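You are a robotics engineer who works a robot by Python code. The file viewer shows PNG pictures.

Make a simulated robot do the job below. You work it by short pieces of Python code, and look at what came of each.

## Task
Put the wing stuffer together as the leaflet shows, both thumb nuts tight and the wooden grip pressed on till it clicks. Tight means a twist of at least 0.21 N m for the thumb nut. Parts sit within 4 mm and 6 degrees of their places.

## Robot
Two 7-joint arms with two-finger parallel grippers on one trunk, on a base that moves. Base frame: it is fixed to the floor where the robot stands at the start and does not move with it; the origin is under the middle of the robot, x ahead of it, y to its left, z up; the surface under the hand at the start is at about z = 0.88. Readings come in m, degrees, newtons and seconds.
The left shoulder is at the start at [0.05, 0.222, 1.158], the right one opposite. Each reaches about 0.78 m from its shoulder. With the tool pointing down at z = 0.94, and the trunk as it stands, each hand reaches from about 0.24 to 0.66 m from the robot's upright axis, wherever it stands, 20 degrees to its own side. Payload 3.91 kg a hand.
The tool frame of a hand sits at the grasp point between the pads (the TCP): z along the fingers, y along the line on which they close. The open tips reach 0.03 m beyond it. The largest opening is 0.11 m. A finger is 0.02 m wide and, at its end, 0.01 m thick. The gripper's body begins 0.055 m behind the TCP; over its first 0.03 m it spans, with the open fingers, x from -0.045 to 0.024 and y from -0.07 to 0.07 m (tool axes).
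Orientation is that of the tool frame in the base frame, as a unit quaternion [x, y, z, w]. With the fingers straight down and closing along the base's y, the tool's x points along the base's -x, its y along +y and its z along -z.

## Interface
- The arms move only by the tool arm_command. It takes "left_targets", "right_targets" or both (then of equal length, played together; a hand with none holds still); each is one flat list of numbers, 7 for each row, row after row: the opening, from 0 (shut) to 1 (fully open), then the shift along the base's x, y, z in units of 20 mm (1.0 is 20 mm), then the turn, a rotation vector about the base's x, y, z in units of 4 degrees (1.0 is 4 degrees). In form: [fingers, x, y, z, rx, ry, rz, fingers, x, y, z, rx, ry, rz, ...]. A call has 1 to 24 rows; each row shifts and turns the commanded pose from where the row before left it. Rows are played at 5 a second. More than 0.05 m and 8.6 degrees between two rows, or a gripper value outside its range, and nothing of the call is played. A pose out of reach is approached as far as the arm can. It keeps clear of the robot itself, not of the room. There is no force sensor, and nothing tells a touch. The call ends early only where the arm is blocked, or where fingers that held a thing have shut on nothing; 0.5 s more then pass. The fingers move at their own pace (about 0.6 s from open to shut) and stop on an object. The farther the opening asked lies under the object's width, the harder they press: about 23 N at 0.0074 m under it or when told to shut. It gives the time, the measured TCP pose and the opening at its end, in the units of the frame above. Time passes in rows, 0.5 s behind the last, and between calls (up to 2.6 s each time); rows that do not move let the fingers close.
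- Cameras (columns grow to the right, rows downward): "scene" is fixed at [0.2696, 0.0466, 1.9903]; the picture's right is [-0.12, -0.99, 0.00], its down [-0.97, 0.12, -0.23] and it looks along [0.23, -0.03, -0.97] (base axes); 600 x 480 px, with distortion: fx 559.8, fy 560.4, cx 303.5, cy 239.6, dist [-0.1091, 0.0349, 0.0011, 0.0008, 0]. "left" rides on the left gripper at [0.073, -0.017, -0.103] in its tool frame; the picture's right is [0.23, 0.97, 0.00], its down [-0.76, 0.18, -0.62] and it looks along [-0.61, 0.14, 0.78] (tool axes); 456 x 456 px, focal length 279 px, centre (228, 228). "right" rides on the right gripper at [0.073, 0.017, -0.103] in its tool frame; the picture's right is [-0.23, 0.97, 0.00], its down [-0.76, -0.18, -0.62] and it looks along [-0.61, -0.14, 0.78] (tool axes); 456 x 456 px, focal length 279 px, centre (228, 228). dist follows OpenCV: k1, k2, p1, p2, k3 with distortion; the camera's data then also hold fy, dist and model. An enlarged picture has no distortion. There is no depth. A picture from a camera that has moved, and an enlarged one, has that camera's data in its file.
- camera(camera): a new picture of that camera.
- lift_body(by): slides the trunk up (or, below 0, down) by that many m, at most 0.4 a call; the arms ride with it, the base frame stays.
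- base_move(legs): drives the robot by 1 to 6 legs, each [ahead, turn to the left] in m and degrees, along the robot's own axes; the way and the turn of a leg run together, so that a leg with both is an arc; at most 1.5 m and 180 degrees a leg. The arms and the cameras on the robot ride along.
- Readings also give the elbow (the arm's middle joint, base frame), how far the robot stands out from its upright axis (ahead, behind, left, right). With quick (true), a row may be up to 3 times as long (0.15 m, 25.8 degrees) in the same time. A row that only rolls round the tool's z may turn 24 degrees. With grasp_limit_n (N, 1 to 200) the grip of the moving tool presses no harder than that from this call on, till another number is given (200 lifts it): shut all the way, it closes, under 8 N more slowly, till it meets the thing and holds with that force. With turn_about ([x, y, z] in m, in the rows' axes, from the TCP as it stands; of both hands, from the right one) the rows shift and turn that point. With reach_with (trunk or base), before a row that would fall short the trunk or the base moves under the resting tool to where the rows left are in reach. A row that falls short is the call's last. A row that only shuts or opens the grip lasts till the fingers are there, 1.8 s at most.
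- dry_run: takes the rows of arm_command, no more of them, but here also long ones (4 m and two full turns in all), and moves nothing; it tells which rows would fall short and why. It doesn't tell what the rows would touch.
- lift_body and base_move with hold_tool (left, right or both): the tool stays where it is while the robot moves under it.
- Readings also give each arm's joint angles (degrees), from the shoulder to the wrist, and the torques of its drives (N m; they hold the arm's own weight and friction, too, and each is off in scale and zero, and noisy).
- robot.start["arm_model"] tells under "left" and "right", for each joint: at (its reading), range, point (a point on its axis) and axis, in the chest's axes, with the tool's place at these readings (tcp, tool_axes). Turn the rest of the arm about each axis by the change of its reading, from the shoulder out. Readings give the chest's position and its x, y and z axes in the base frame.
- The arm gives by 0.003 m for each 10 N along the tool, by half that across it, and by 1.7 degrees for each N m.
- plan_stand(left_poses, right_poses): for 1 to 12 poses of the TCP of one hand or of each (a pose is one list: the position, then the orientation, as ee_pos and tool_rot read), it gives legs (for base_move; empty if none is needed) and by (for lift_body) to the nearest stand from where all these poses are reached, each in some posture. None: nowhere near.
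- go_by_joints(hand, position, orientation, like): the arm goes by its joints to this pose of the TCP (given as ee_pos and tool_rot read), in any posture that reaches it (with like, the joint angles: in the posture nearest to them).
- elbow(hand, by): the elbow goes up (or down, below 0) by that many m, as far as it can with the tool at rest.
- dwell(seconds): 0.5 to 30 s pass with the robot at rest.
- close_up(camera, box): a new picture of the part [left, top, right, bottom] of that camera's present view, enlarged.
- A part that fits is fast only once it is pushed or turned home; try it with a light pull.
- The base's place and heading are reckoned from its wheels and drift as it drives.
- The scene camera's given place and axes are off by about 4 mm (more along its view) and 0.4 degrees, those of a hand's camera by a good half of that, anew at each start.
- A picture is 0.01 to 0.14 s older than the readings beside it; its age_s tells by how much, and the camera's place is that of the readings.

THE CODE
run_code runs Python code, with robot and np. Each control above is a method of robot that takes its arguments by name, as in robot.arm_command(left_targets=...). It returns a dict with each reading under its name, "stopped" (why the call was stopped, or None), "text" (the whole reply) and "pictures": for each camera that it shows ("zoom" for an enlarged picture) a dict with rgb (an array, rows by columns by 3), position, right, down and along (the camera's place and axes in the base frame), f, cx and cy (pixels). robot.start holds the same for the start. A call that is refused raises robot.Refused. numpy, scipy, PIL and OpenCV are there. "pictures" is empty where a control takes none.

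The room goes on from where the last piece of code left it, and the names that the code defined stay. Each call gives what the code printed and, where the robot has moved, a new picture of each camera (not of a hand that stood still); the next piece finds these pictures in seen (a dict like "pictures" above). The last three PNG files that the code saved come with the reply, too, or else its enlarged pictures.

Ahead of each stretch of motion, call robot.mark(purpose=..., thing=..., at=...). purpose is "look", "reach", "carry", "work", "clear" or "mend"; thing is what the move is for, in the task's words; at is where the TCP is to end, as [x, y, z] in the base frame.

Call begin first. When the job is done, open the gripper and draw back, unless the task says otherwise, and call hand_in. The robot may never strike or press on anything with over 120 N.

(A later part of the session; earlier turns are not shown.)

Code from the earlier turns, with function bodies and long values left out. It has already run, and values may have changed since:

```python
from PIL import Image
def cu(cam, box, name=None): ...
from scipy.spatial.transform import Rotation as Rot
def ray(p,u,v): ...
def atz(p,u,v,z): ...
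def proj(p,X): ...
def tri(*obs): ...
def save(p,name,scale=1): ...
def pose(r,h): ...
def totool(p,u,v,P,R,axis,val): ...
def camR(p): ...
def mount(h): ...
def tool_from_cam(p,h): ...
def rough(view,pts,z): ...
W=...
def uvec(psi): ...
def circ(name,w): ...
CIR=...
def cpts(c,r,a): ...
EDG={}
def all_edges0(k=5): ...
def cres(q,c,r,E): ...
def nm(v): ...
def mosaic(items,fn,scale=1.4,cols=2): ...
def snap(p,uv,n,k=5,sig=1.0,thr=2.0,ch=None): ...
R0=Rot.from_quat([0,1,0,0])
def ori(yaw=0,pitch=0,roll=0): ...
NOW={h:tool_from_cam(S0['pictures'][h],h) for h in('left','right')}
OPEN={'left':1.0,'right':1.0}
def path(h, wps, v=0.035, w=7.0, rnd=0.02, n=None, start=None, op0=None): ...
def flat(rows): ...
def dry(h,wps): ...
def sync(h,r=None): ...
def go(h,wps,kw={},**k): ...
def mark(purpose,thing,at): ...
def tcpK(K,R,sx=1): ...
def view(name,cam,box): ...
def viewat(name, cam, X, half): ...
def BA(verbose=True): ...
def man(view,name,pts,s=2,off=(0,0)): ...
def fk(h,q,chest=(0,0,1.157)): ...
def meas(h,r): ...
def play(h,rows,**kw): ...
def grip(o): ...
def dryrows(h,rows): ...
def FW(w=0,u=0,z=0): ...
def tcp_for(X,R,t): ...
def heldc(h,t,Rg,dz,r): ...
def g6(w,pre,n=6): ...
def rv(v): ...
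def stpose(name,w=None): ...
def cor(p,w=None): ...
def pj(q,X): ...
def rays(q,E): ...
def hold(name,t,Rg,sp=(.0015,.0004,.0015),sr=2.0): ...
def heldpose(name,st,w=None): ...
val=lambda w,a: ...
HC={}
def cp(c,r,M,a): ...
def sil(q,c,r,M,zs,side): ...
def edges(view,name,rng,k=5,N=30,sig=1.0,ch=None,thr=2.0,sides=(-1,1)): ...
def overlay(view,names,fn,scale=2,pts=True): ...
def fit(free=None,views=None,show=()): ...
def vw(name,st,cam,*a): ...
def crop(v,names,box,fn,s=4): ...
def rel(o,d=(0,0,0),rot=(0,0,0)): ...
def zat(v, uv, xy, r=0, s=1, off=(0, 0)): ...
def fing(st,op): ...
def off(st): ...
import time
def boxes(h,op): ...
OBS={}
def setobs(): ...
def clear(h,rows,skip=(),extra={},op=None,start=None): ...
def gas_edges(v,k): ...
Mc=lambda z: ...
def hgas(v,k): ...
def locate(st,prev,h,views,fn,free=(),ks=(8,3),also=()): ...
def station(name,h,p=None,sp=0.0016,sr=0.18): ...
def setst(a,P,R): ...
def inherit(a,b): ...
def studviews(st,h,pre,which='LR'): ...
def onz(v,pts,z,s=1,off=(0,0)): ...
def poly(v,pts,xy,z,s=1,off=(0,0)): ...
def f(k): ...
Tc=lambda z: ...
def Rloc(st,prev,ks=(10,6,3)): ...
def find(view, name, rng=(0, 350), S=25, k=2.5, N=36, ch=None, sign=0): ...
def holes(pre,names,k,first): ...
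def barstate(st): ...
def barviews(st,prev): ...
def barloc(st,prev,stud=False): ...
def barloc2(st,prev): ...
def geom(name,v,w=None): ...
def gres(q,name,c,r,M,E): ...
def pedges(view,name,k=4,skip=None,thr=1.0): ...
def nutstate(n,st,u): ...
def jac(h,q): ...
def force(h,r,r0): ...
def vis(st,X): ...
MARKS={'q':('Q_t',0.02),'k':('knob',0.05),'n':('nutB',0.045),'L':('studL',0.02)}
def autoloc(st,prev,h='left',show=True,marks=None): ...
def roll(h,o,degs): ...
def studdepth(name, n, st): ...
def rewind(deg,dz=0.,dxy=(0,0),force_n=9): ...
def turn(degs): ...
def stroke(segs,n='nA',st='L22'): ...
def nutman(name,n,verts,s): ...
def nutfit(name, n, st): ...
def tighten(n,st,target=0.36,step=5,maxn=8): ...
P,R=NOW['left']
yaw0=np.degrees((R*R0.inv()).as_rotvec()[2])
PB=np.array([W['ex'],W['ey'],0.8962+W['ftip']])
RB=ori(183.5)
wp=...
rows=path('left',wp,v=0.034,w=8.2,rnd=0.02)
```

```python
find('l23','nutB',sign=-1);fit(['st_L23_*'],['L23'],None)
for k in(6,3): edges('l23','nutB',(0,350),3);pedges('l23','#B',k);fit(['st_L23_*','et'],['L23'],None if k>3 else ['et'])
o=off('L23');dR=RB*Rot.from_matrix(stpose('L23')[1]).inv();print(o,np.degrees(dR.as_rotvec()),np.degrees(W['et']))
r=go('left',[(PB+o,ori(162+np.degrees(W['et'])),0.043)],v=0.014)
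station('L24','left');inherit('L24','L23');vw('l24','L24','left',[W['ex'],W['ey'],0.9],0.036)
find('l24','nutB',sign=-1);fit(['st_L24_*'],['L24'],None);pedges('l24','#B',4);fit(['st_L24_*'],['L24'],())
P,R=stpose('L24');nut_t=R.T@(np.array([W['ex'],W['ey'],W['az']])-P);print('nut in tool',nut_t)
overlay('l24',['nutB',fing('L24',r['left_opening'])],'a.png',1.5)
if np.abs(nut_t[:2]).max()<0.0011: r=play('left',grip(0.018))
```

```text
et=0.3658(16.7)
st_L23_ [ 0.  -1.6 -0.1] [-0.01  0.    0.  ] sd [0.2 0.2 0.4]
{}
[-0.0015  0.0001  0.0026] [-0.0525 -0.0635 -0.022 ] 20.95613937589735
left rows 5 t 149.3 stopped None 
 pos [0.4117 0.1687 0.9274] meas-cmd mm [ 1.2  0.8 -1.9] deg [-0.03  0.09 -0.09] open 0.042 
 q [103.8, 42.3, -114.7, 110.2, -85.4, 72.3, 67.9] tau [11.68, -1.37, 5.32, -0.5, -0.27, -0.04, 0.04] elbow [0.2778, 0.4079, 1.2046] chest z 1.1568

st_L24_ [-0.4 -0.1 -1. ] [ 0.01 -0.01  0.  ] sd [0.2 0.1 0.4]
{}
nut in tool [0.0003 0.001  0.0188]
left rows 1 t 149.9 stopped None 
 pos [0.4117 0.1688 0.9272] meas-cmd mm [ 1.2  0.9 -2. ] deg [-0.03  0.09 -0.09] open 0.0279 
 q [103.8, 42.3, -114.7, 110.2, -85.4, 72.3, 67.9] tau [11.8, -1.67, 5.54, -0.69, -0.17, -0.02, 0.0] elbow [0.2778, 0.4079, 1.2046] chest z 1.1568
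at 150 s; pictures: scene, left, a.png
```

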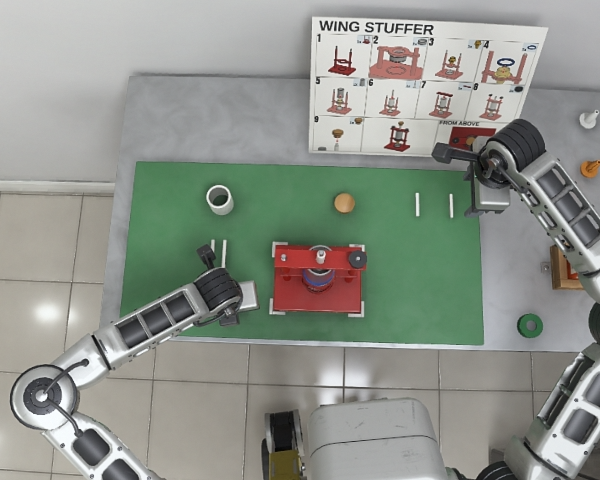

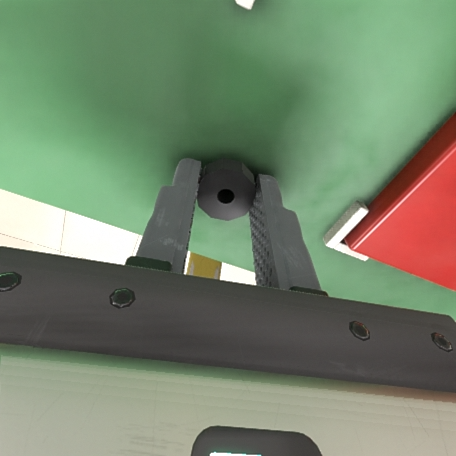

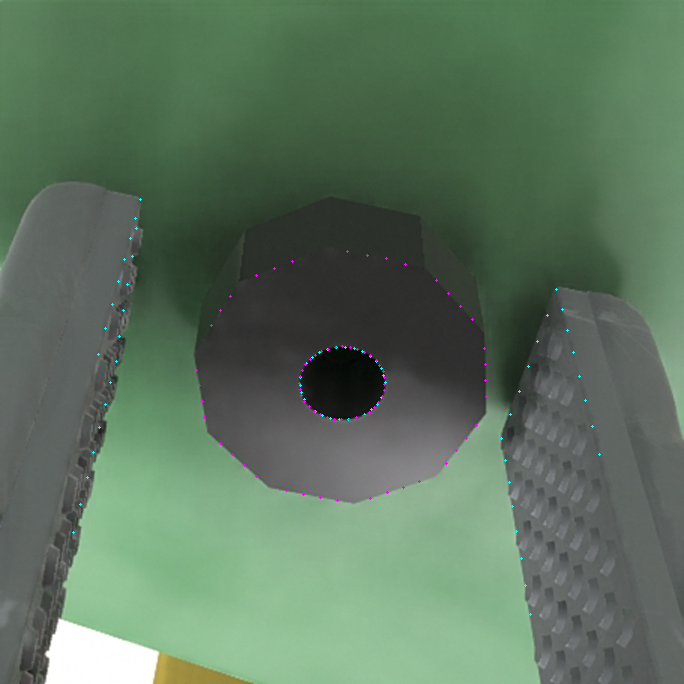

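```python
RB=NOW['left'][1];oA=-RB.apply(nut_t*[1,0,1])+[-0.0007,-0.0005,0.0165]
mark('carry','thumb nut',FW(0,.06,1.096)+oA)
OBS.pop('nutB')
rows=path('left',[(NOW['left'][0]+[0,0,0.05],None,None),(FW(-0.02,0.12,1.135)+oA,None,None),(FW(0,.06,1.133)+oA,None,None),(FW(0,.06,1.119)+oA,None,None)],v=0.03,rnd=0.025)
clear('left',rows,extra={'nut':([-.015,-.015,.019],[.015,.015,.035])},op=0.029);dryrows('left',rows)
r=play('left',rows)
MARKS.pop('n');MARKS.pop('L');MARKS['R']=('studR',0.02)
hold('nB',nut_t*[1,0,1],ori(18),sp=(.001,.0005,.001),sr=1.0);HC.update(HnB_h=('nB',0.,'ar'),HnB_p=('nB',0.,0.015))
autoloc('L25','L24',show=False)
vw('l25p','L25','left',FW(0,.06,1.02),0.045);vw('l25s','L25','left',[186,120,264,198])
nutfit('d','nB','L25');b=nutstate('nB','L25',.06)
mosaic([nm('l25q'),nm('l25t'),('l25p',['postL0','postLs','|postL']),('l25s',['U_L','|SL'])],'a.png',1.6)
```

```text
clearance mm: {'postL': (35, 'body', 4), 'studL': (11, 'nut', 12), 'rod': (23, 'f+', 12), 'barL': (18, 'body', 4)}
dry: every row is in reach
left rows 13 t 152.8 stopped None 
 pos [0.456  0.0581 1.1531] meas-cmd mm [ 0.7  1.3 -1.2] deg [-0.    0.09 -0.05] open 0.0279 
 q [121.3, 18.0, -100.1, 79.2, -60.9, 95.9, 63.0] tau [13.55, 0.3, 5.27, -2.24, -0.18, -0.05, 0.04] elbow [0.2972, 0.2964, 1.3063] chest z 1.1569
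Traceback (most recent call last):
  File "code102", line 10, in <module>
    autoloc('L25','L24',show=False)
    ~~~~~~~^^^^^^^^^^^^^^^^^^^^^^^^
  File "code85", line 25, in autoloc
    else: find(p+s,n,S=30,sign={'k':1,'n':-1,'L':0}[s])
                               ~~~~~~~~~~~~~~~~~~~~^^^
KeyError: 'R'
at 153 s; pictures: scene, left, 661_zoom.png
```

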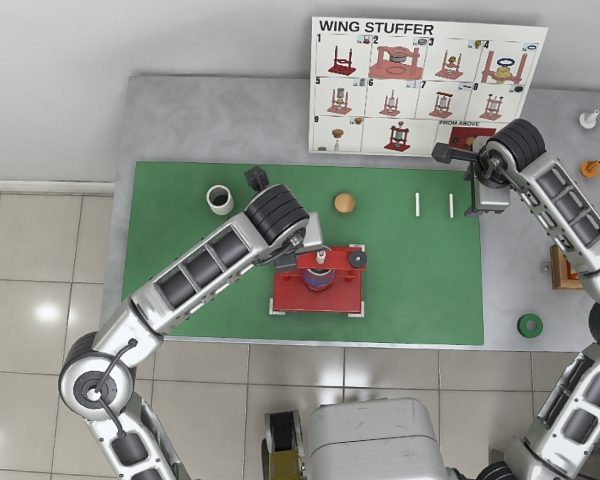

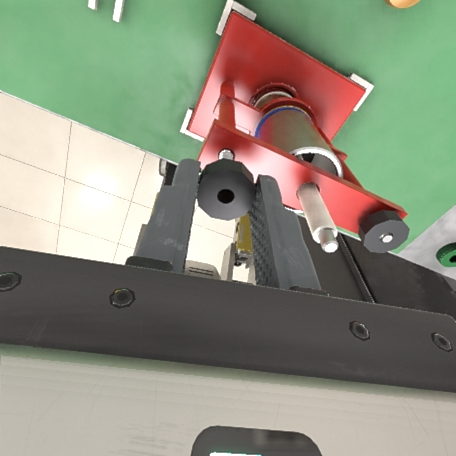

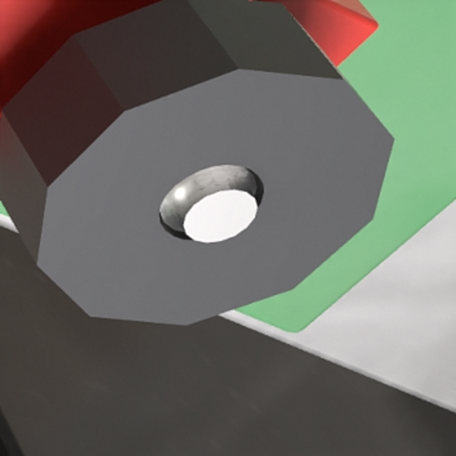

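```python
def locB(st,prev,new=True):
    if new: station(st,'left');inherit(st,prev)
    p=st.lower();fr=['st_%s_*'%st]
    vw(p+'R',st,'left',FW(0,-.06,1.108),0.02);vw(p+'q',st,'left',[W['qx'],W['qy'],1.13],0.02);vw(p+'t',st,'left',Tc(1.08),0.034);vw(p+'p',st,'left',FW(0,.06,0.97),0.04);vw(p+'s',st,'left',[186,120,264,198])
    find(p+'R','studR',S=25,sign=1);find(p+'q','Q_t',S=25,sign=1);find(p+'p','postL0',(100,260),S=12,sign=-1);fit(fr,[st],None)
    for k in(5,2.5):
        edges(p+'R','studR',(0,350),k);edges(p+'q','|Q_s',(-0.03,-0.004),k,20,thr=5);edges(p+'t','T_o',(130,200),k,20);edges(p+'p','postL0',(100,260),k,14);edges(p+'p','|postL0',(0.005,0.04),k,14);edges(p+'p','|postL',(-0.09,-0.05),k,14);edges(p+'q','Q_t',(0,350),k)
        fit(fr,[st],None if k>3 else ())
    mosaic([nm(p+'q'),nm(p+'t'),nm(p+'p'),(p+'s',['U_L','|SL'])],'a.png',1.5)
locB('L25','L24',False);nutfit('d','nB','L25');b=nutstate('nB','L25',.06);time.sleep(.5)
```

```text
st_L25_ [-1.6 -1.4  0.7] [ 0.21 -0.28  0.16] sd [0.1 0.1 0.1]
{}
nut in hand [ 0.35 -0.06 18.43] [ 0. -0.  0.]
nut bottom [0.4554 0.0569 1.1193] off mm [-0.91 -0.43] axis [-0.0026 -0.0036  1.    ]
at 153 s; pictures: a.png
```

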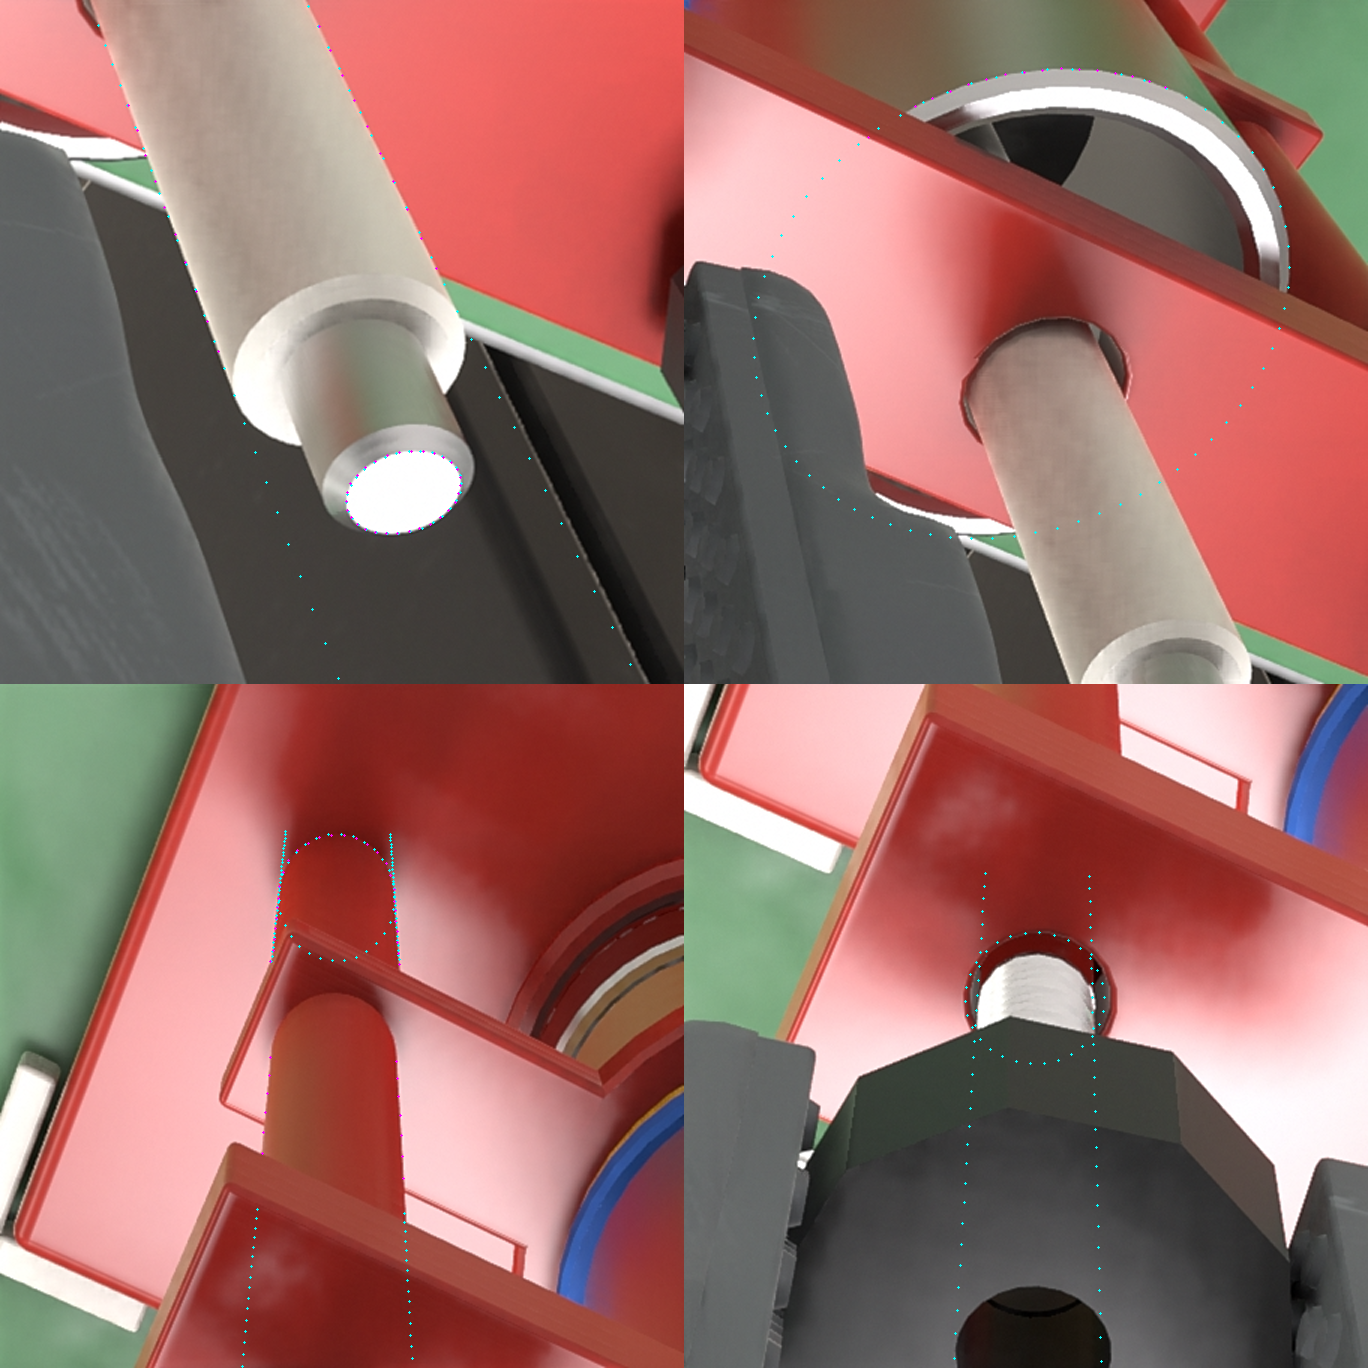

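```python
d=FW(0,.06,1.1105)-b
r=play('left',[rel(0.018,[d[0]*.8,d[1]*.8,d[2]*.55]),rel(0.018,[0,0,d[2]*.45])]);rfree=r
locB('L26','L25');b=nutstate('nB','L26',.06)
mosaic([nm('l26q'),nm('l26R'),('l26s',['U_L','|SL'])],'a.png',1.0,3)
```

```text
left rows 2 t 153.7 stopped None 
 pos [0.4565 0.0583 1.1431] meas-cmd mm [ 0.5  1.1 -2.3] deg [ 0.07  0.08 -0.07] open 0.0279 
 q [120.4, 18.4, -100.5, 80.3, -61.5, 94.8, 63.3] tau [12.94, 0.39, 5.2, -2.54, -0.2, -0.04, 0.09] elbow [0.3008, 0.2971, 1.2995] chest z 1.1569

st_L26_ [-0.  -0.8 -0.1] [ 0.02 -0.28  0.19] sd [0.1 0.1 0.1]
{}
nut bottom [0.4568 0.0576 1.1082] off mm [0.49 0.27] axis [-0.0031 -0.0025  1.    ]
at 154 s; pictures: scene, left, a.png
```

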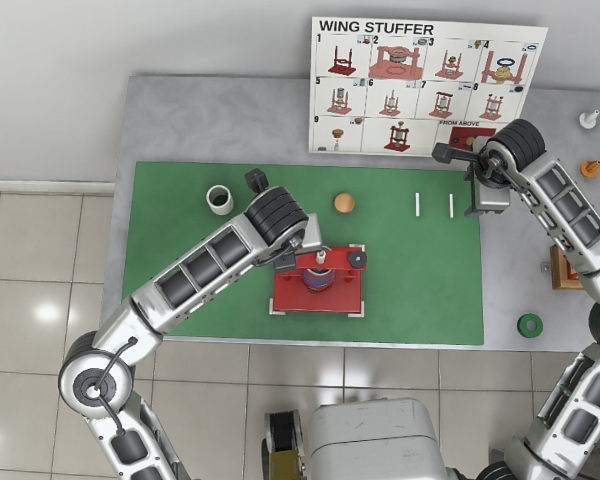

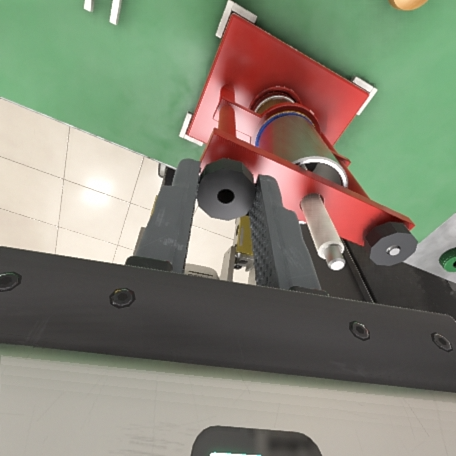

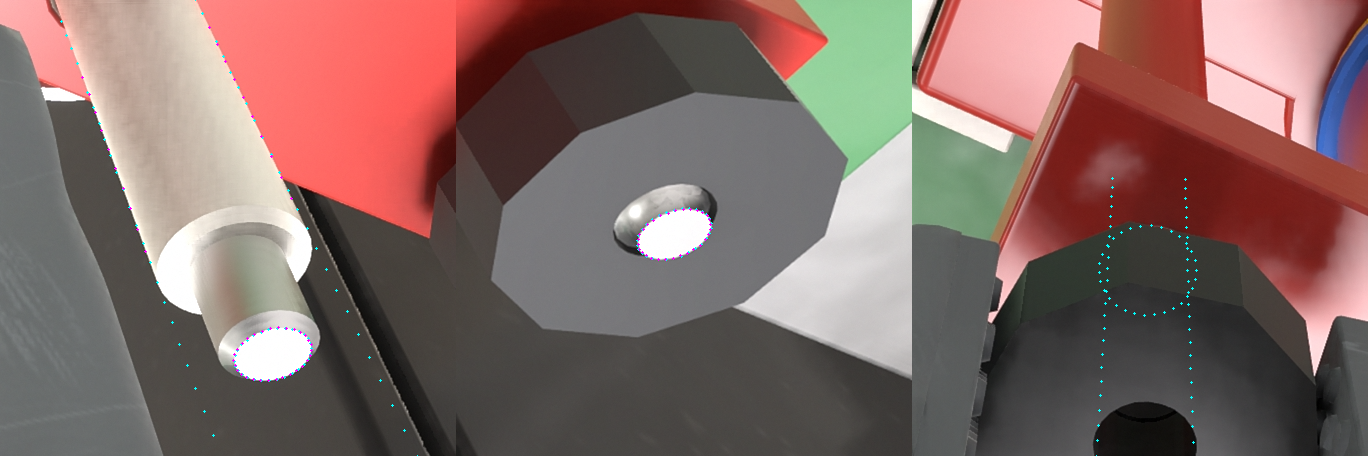

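```python
r=play('left',[rel(0.018,[-0.0003,-0.0001,-0.001]),rel(0.018,[0,0,-0.003])]);F=force('left',r,rfree);print('F',F)
if F[2]<2.5:
    r=play('left',[rel(0.018,[0,0,-0.004]),rel(0.018,[0,0,-0.004]),rel(0.018,[0,0,-0.003])]);F=force('left',r,rfree);print('F',F)
nutfit('d','nB','L26');studdepth('d','nB','L26');overlay('d',['HnB_h'],'a.png',1.2)
```

```text
left rows 2 t 154.3 stopped None 
 pos [0.4563 0.0581 1.1394] meas-cmd mm [ 0.6  1.  -2. ] deg [-0.01  0.21 -0.09] open 0.0279 
 q [120.2, 18.6, -100.6, 80.8, -61.7, 94.4, 63.5] tau [13.27, 0.54, 5.11, -2.95, -0.34, -0.04, 0.03] elbow [0.3008, 0.2965, 1.2988] chest z 1.1568
F [-0.8 -0.4 -0.6]
left rows 3 t 155.1 stopped None 
 pos [0.4556 0.0575 1.1308] meas-cmd mm [-0.1  0.4  0.4] deg [-0.1   0.12 -0.12] open 0.028 
 q [119.4, 18.9, -100.9, 81.9, -62.3, 93.2, 64.1] tau [12.43, 0.04, 4.86, -2.56, -0.45, -0.08, 0.04] elbow [0.3007, 0.3002, 1.2941] chest z 1.1569
F [-1.  -0.1  1.3]
nut in hand [ 0.44 -0.07 18.27] [0.  0.  0.2]
stud tip vs nut top mm -4.0
at 155 s; pictures: scene, left, a.png
```

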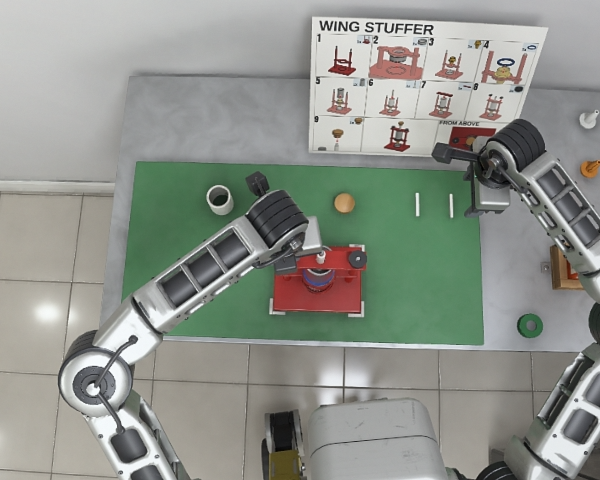

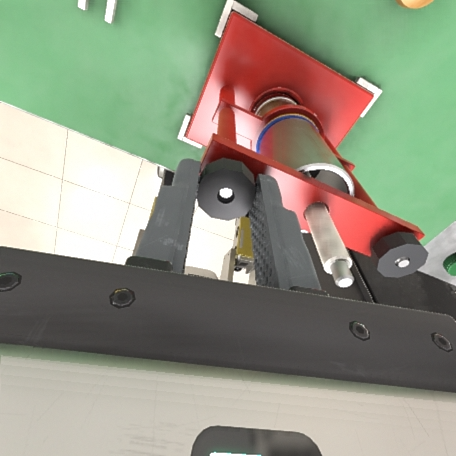

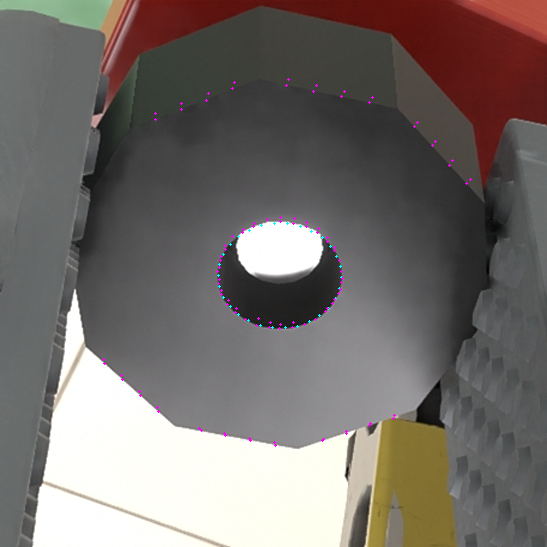

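```python
for k in [k for k in EDG if 'HnA' in k[1]]: EDG.pop(k)
mark('work','thumb nut',NOW['left'][0]-[0,0,0.005])
r=play('left',[rel(0.018,[0,0,-0.002])]+roll('left',0.018,[14,23,23,23,23]));print('F',force('left',r,rfree))
nutfit('d','nB','L26');studdepth('d','nB','L26')
if r['left_joint torques'][6]>-0.17:
    r=play('left',roll('left',0.018,[23,23,23,23,18,10]));nutfit('d','nB','L26');studdepth('d','nB','L26')
overlay('d',['HnB_h'],'a.png',1.2)
```

```text
left rows 6 t 156.9 stopped None 
 pos [0.4557 0.0569 1.1305] meas-cmd mm [ 0.  -0.2  2. ] deg [ 0.1  -0.08  0.27] open 0.0279 
 q [112.0, 19.6, -90.3, 82.1, -70.3, 99.8, -38.6] tau [11.23, -0.36, 3.96, -1.07, -0.23, 0.04, -0.08] elbow [0.3166, 0.3016, 1.2662] chest z 1.158
F [0.9 0.1 5. ]
nut in hand [ 0.37 -0.08 18.42] [0. 0. 0.]
stud tip vs nut top mm -2.9
left rows 6 t 158.5 stopped None 
 pos [0.4557 0.0565 1.13  ] meas-cmd mm [ 0.  -0.6  1.6] deg [-0.15 -0.27  0.08] open 0.0279 
 q [107.6, 19.6, -83.9, 82.4, -74.9, 103.5, -157.3] tau [10.96, -0.75, 4.04, -0.62, -0.2, 0.14, -0.04] elbow [0.3245, 0.3036, 1.2444] chest z 1.1582
nut in hand [ 0.23 -0.03 18.63] [ 0.  -0.1  0. ]
stud tip vs nut top mm -2.4
at 158 s; pictures: scene, left, a.png
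```

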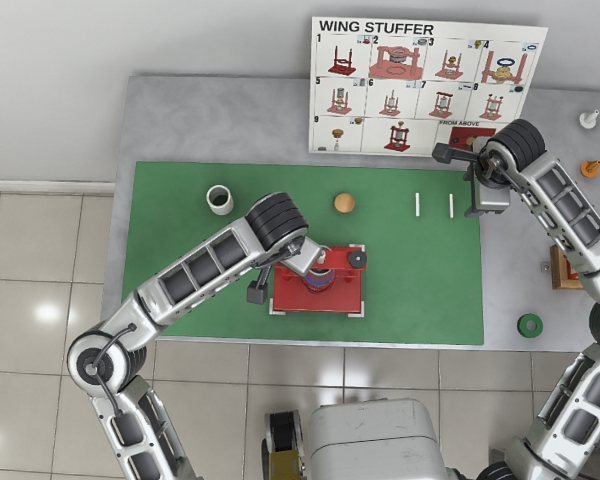

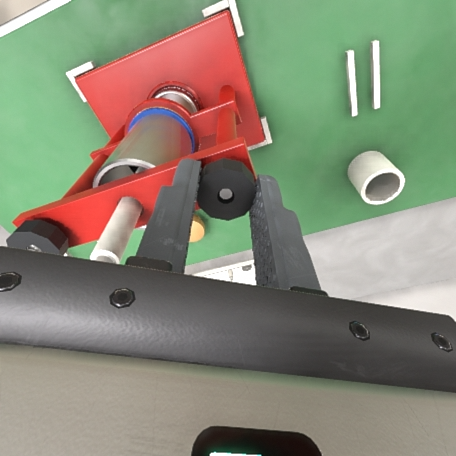

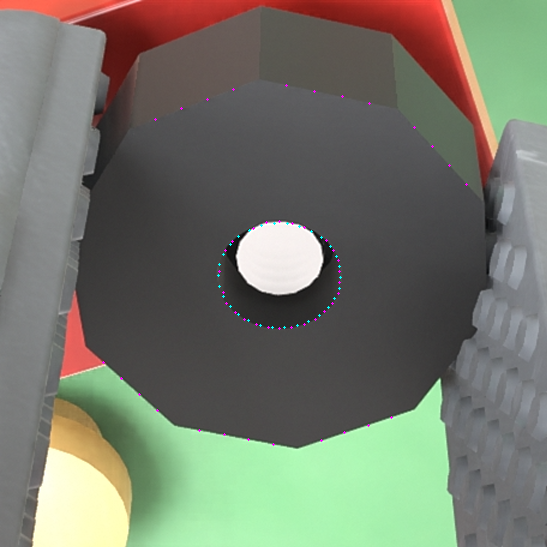

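```python
full=[9.25]+[23.5]*13+[9.25]
for i in range(3):
    zt=W['h_nB2'];dz=(0.002 if i==0 else 0)+np.clip(0.0184-zt,-0.0006,0.0008)
    r=rewind(324,dz=dz)
    r,tot=stroke([full],'nB','L26')
    if r['left_joint torques'][6]<-0.15 or abs(np.degrees(W['h_nB5']))>3: break
overlay('d',['HnB_h'],'a.png',1.2)
```

```text
left rows 17 t 162.4 stopped None 
 pos [0.4557 0.0583 1.1283] meas-cmd mm [-0.   1.2 -1.9] deg [-0.18  0.03  0.41] open 0.0418 
 q [134.0, 13.3, -123.5, 82.5, -44.2, 79.9, 153.3] tau [13.2, 0.28, 3.7, -4.04, -0.09, 0.1, 0.06] elbow [0.2687, 0.2762, 1.3539] chest z 1.1581
left rows 1 t 163.3 stopped None 
 pos [0.4561 0.058  1.1282] meas-cmd mm [ 0.4  0.9 -2. ] deg [-0.07 -0.05  0.04] open 0.0285 
 q [134.0, 13.3, -123.4, 82.5, -44.3, 80.0, 153.0] tau [12.73, 0.53, 3.67, -4.04, -0.22, -0.06, 0.06] elbow [0.2687, 0.2762, 1.3539] chest z 1.1581
left rows 15 t 166.7 stopped None 
 pos [0.4565 0.0578 1.1277] meas-cmd mm [ 0.8  0.7 -1.3] deg [-0.12  0.06 -0.07] open 0.0282 
 q [106.4, 19.6, -82.8, 82.6, -75.8, 104.2, -157.2] tau [13.94, -0.79, 5.46, -1.29, -0.15, 0.12, -0.03] elbow [0.3272, 0.3021, 1.2402] chest z 1.1579
nut in hand [-0.07 -0.09 17.04] [ 0. -0.  0.]
stud tip vs nut top mm -1.35
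left rows 17 t 170.8 stopped None 
 pos [0.4567 0.0574 1.128 ] meas-cmd mm [ 1.   0.3 -1.8] deg [-0.17 -0.15  0.25] open 0.042 
 q [133.6, 13.6, -122.7, 82.5, -45.0, 80.3, 153.6] tau [13.17, 0.35, 3.9, -3.82, -0.05, -0.07, 0.03] elbow [0.2688, 0.2748, 1.3529] chest z 1.1573
left rows 1 t 172.0 stopped None 
 pos [0.456  0.0571 1.1279] meas-cmd mm [ 0.3  0.1 -1.9] deg [-0.05 -0.14 -0.15] open 0.0281 
 q [133.5, 13.7, -122.6, 82.6, -45.1, 80.4, 153.3] tau [12.63, 0.57, 4.13, -3.8, -0.27, 0.03, 0.0] elbow [0.2688, 0.2748, 1.3529] chest z 1.1573
left rows 15 t 175.4 stopped None 
 pos [0.4564 0.0572 1.1267] meas-cmd mm [ 0.7  0.1 -2. ] deg [-0.21 -0.07 -0.08] open 0.0281 
 q [106.0, 19.7, -82.4, 82.8, -76.2, 104.3, -157.1] tau [13.75, -0.57, 5.72, -1.3, -0.19, 0.04, -0.04] elbow [0.3226, 0.3034, 1.2393] chest z 1.1587
nut in hand [-0.14 -0.07 17.71] [ 0.1 -0.1  0.3]
stud tip vs nut top mm -0.2
left rows 17 t 179.6 stopped None 
 pos [0.457  0.0582 1.1278] meas-cmd mm [ 1.3  1.1 -1.7] deg [-0.05  0.1   0.07] open 0.0424 
 q [132.8, 13.9, -121.7, 82.3, -45.9, 81.0, 153.9] tau [12.34, 0.84, 4.48, -3.74, -0.12, 0.05, 0.02] elbow [0.2732, 0.2794, 1.3491] chest z 1.1582
left rows 1 t 180.7 stopped None 
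 pos [0.4566 0.058  1.1277] meas-cmd mm [ 0.9  0.9 -1.8] deg [-0.06  0.08  0.23] open 0.0281 
 q [132.8, 13.9, -121.7, 82.4, -45.9, 81.0, 154.1] tau [13.27, 0.94, 4.22, -3.59, -0.13, 0.01, 0.03] elbow [0.2732, 0.2794, 1.3491] chest z 1.1582
left rows 15 t 184.1 stopped None 
 pos [0.4558 0.0585 1.1263] meas-cmd mm [ 0.1  1.5 -2. ] deg [-0.31  0.06  0.18] open 0.0281 
 q [106.4, 19.7, -82.9, 82.6, -75.7, 103.9, -157.1] tau [13.66, -0.75, 5.4, -1.35, -0.24, 0.12, -0.06] elbow [0.3262, 0.3012, 1.2413] chest z 1.1582
nut in hand [ 0.27 -0.08 18.5 ] [ 0.1 -0.  -0. ]
stud tip vs nut top mm 0.9
at 184 s; pictures: scene, left, a.png
```

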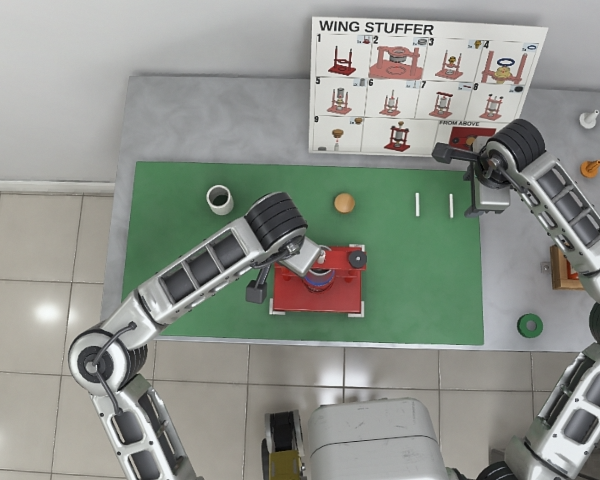

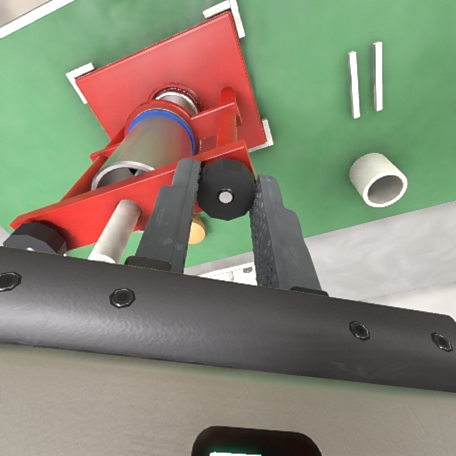

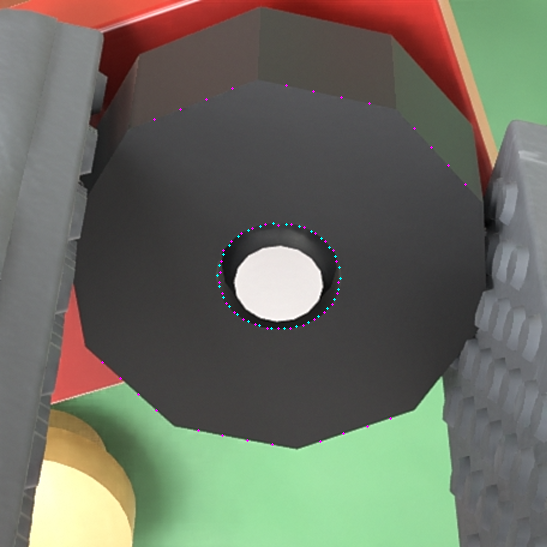

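```python
r=rewind(324,dz=0.0,force_n=200)
r,tot=stroke([[12]+[23.5]*8+[16]],'nB','L26')
while tot<316 and r['left_joint torques'][6]>-0.34 and np.degrees(W['h_nB5'])<6:
    s=9 if r['left_joint torques'][6]>-0.14 else 4
    r=turn([s]);tot+=s;nutfit('d','nB','L26');print('turned',tot)
studdepth('d','nB','L26');overlay('d',['HnB_h'],'a.png',1.2)
```

```text
left rows 17 t 188.3 stopped None 
 pos [0.4553 0.0592 1.1263] meas-cmd mm [-0.4  2.1 -2. ] deg [-0.06  0.18  0.01] open 0.0423 
 q [132.7, 14.1, -121.7, 82.7, -46.0, 80.8, 154.1] tau [12.85, -0.2, 4.38, -4.08, -0.08, 0.09, 0.04] elbow [0.2715, 0.2786, 1.3475] chest z 1.1582
left rows 1 t 189.2 stopped None 
 pos [0.4561 0.0582 1.1259] meas-cmd mm [ 0.4  1.2 -2.4] deg [-0.07  0.22  0.3 ] open 0.0277 
 q [132.7, 14.1, -121.7, 82.7, -46.0, 80.8, 154.2] tau [12.6, 0.16, 4.3, -3.39, 0.04, 0.14, 0.01] elbow [0.2715, 0.2786, 1.3475] chest z 1.1582
left rows 10 t 191.6 stopped None 
 pos [0.4566 0.0577 1.1255] meas-cmd mm [ 0.9  0.6 -2. ] deg [-0.   -0.2   0.05] open 0.0277 
 q [112.7, 19.9, -92.2, 83.0, -69.5, 97.9, -50.8] tau [13.7, 0.61, 5.72, -2.35, -0.48, 0.02, -0.04] elbow [0.3159, 0.3044, 1.2706] chest z 1.1582
nut in hand [-0.34 -0.08 18.2 ] [ 0.1 -0.1  0. ]
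stud tip vs nut top mm 1.7
left rows 1 t 192.1 stopped None 
 pos [0.4562 0.0579 1.1255] meas-cmd mm [ 0.5  0.8 -2. ] deg [-0.1  -0.15  0.03] open 0.0277 
 q [112.0, 19.9, -91.2, 82.8, -70.2, 98.6, -59.7] tau [13.81, 0.76, 5.84, -2.64, -0.91, -0.28, -0.02] elbow [0.3181, 0.3048, 1.2645] chest z 1.1582
nut in hand [-0.32 -0.09 18.16] [ 0.1 -0.1  0. ]
turned 225.0
left rows 1 t 192.7 stopped None 
 pos [0.4556 0.0574 1.1251] meas-cmd mm [-0.1  0.3 -2.4] deg [-0.19 -0.17  0.02] open 0.0277 
 q [111.3, 20.0, -90.1, 82.9, -70.9, 99.2, -68.4] tau [14.2, 0.64, 5.53, -2.79, -0.9, 0.06, -0.05] elbow [0.3162, 0.3053, 1.2618] chest z 1.1582
nut in hand [-0.33 -0.07 18.17] [ 0.1 -0.1  0. ]
turned 234.0
left rows 1 t 193.2 stopped None 
 pos [0.4557 0.0575 1.1256] meas-cmd mm [ 0.   0.4 -1.9] deg [-0.15 -0.08  0.26] open 0.0277 
 q [110.6, 20.0, -89.1, 82.9, -71.6, 99.8, -77.0] tau [13.86, 1.35, 5.5, -2.64, -0.99, 0.1, -0.15] elbow [0.3168, 0.3071, 1.2596] chest z 1.1582
nut in hand [-0.33 -0.09 18.19] [ 0.1 -0.1  0.1]
turned 243.0
left rows 1 t 193.8 stopped None 
 pos [0.4562 0.0573 1.1253] meas-cmd mm [ 0.5  0.2 -2.1] deg [-0.15 -0.    0.37] open 0.0277 
 q [110.3, 19.9, -88.7, 82.9, -71.9, 100.1, -80.7] tau [14.06, 0.4, 5.84, -1.54, -0.29, 0.03, -0.17] elbow [0.3179, 0.3045, 1.2583] chest z 1.1582
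nut in hand [-0.31 -0.09 18.14] [ 0.1 -0.1  0. ]
turned 247.0
left rows 1 t 194.5 stopped None 
 pos [0.4558 0.0573 1.125 ] meas-cmd mm [ 0.1  0.2 -2.5] deg [-0.16 -0.06  0.5 ] open 0.0277 
 q [110.0, 20.0, -88.3, 83.0, -72.2, 100.4, -84.5] tau [13.72, -0.75, 5.74, -1.89, -0.22, 0.08, -0.23] elbow [0.319, 0.3039, 1.2587] chest z 1.1582
nut in hand [-0.27 -0.12 18.07] [ 0.1 -0.   0.1]
turned 251.0
left rows 1 t 195.1 stopped None 
 pos [0.4558 0.0573 1.125 ] meas-cmd mm [ 0.1  0.2 -2.5] deg [-0.18 -0.09  0.55] open 0.0277 
 q [109.7, 20.0, -87.9, 83.0, -72.4, 100.7, -88.3] tau [13.34, -0.24, 5.85, -1.24, -0.24, -0.1, -0.3] elbow [0.3219, 0.3046, 1.2577] chest z 1.1582
nut in hand [-0.32 -0.1  18.16] [ 0.1 -0.1  0.2]
turned 255.0
left rows 1 t 195.5 stopped None 
 pos [0.456  0.0577 1.1253] meas-cmd mm [ 0.3  0.6 -2.1] deg [-0.25 -0.02  0.76] open 0.0277 
 q [109.4, 19.9, -87.5, 82.8, -72.7, 100.9, -92.2] tau [13.36, -0.78, 5.64, -2.35, -0.43, -0.02, -0.3] elbow [0.3196, 0.3061, 1.2545] chest z 1.1582
nut in hand [-0.3  -0.1  18.13] [ 0.1 -0.1  0.2]
turned 259.0
left rows 1 t 196.0 stopped None 
 pos [0.4565 0.058  1.1257] meas-cmd mm [ 0.8  0.9 -1.8] deg [-0.08  0.12  1.05] open 0.0278 
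 q [109.1, 19.8, -87.1, 82.7, -72.9, 101.3, -95.9] tau [13.6, -0.98, 5.79, -1.89, -0.58, -0.13, -0.4] elbow [0.3203, 0.3056, 1.2516] chest z 1.1582
nut in hand [-0.12 -0.13 17.87] [ 0.1 -0.   0.4]
turned 263.0
stud tip vs nut top mm 1.75
at 196 s; pictures: scene, left, a.png
```

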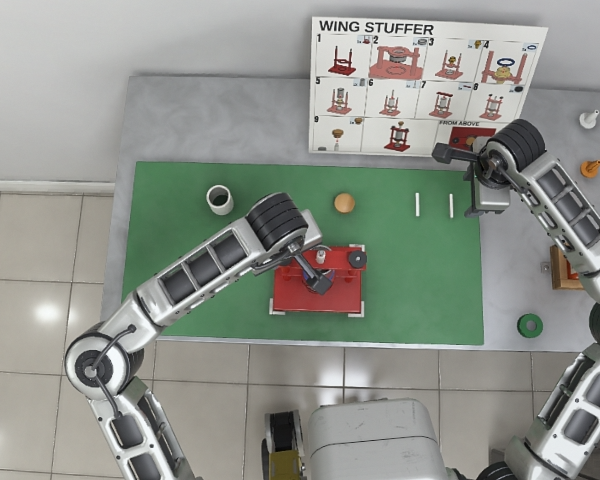

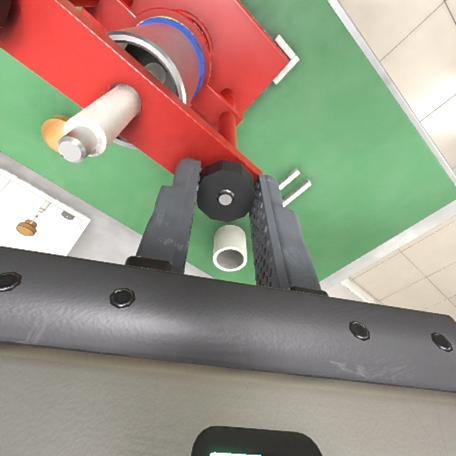

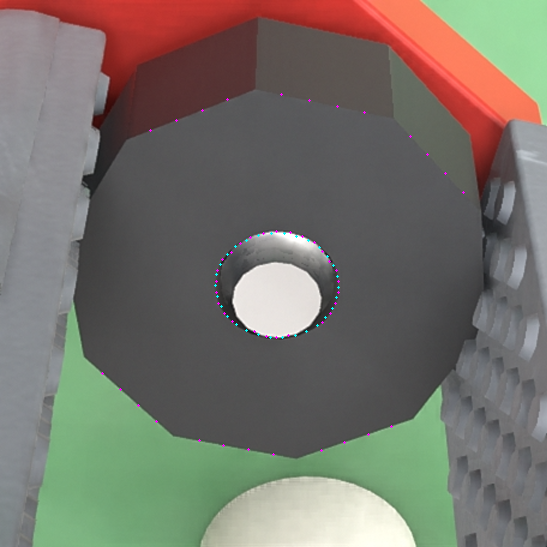

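```python
import os
print({h:(np.round(NOW[h][0],4)) for h in NOW}, OPEN)
print(os.listdir('.'))
r=robot.camera(camera='scene');Image.fromarray(r['pictures']['scene']['rgb']).resize((1200,960),Image.BICUBIC).save('a.png')
```

```text
{'left': array([0.4557, 0.0571, 1.1274]), 'right': array([ 0.53 , -0.275,  1.1  ])} {'left': 0.16363636363636364, 'right': 0.5090909090909091}
['now.json', '.link', 'm2.png', '.new', 'a.png', '.mark', 'c.png', '.shown', 'm1.png', 'printed.txt', 'pics', 'm3.png', 'b.png']
at 196 s; pictures: a.png
```

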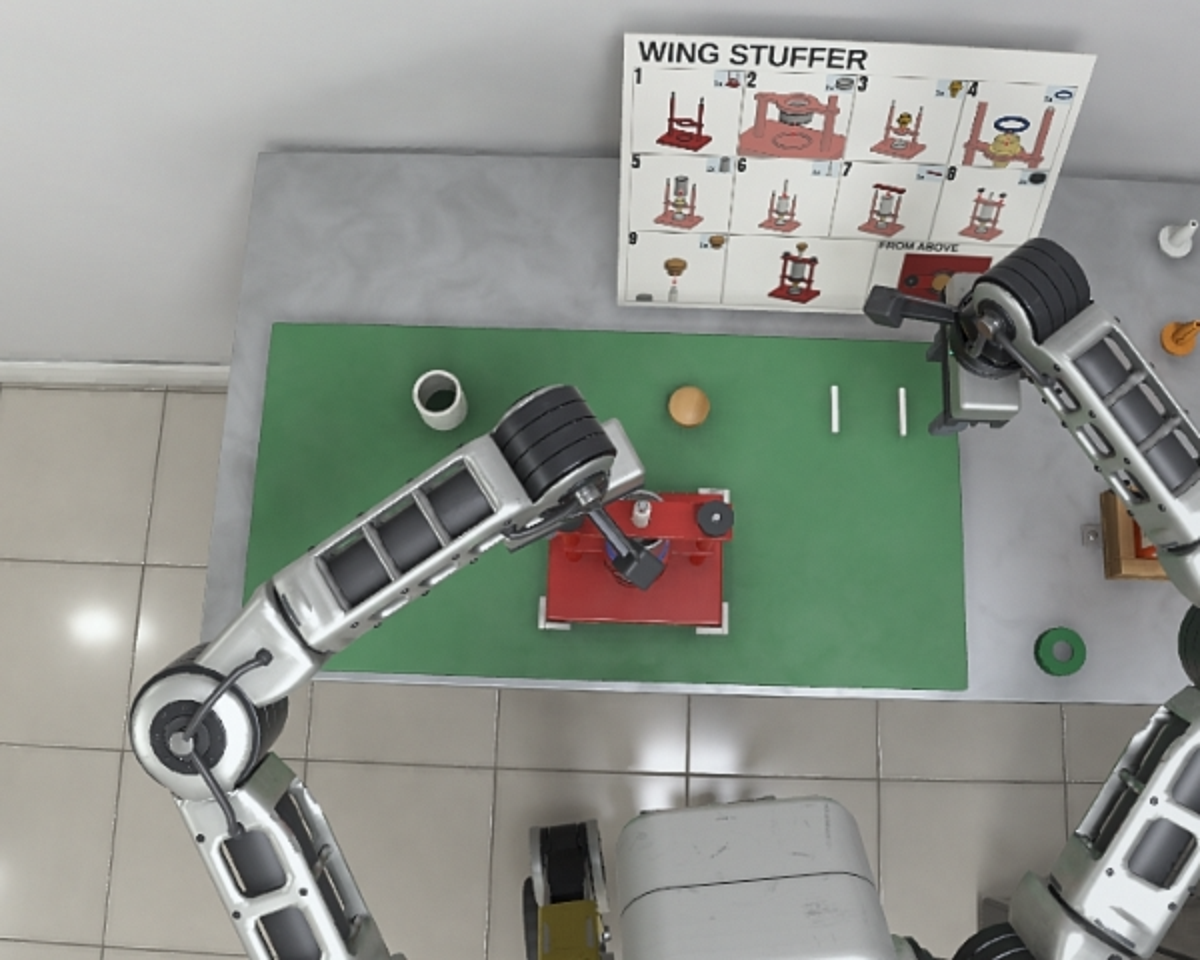

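```python
r=robot.close_up(camera='scene',box=[308,105,388,165]);Image.fromarray(r['pictures']['zoom']['rgb']).resize((1200,900),Image.BICUBIC).save('a.png')
r=robot.close_up(camera='scene',box=[360,105,440,165]);Image.fromarray(r['pictures']['zoom']['rgb']).resize((1200,900),Image.BICUBIC).save('b.png')
r=robot.camera(camera='left');Image.fromarray(r['pictures']['left']['rgb']).resize((912,912),Image.BICUBIC).save('c.png')
print(OBS)
print(CIR['knob'],CIR['knob0'],MARKS)
```

```text
{'postL': (array([0.4561, 0.0574]), 0.9, 1.08, 0.007), 'postR': (array([ 0.4373, -0.0611]), 0.9, 1.08, 0.007), 'studL': (array([0.4561, 0.0574]), 1.08, 1.1085, 0.004), 'studR': (array([ 0.4373, -0.0611]), 1.08, 1.1085, 0.004), 'barrel': (array([ 0.4469, -0.0019]), 0.99, 1.08, 0.026), 'holder': ((np.float64(0.6262725849015064), np.float64(0.1723184609001865)), 0.89, 0.943, 0.024), 'rod': (array([ 0.4469, -0.0019]), 1.08, 1.146, 0.0065), 'knob': ((np.float64(0.5891237297156852), np.float64(-0.07493342355495843)), 0.89, 0.925, 0.02), 'collar': (array([ 0.4467, -0.0019]), 0.98, 1.01, 0.021), 'nutR': (array([ 0.4374, -0.0611]), 1.09, 1.108, 0.015), 'barL': (array([0.4563, 0.0574]), 1.08, 1.091, 0.022)}
('k', 'kz', 'kr') ('k', 'kz0', 'kr1') {'q': ('Q_t', 0.02), 'k': ('knob', 0.05), 'R': ('studR', 0.02)}
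at 196 s; pictures: a.png, b.png, c.png
```

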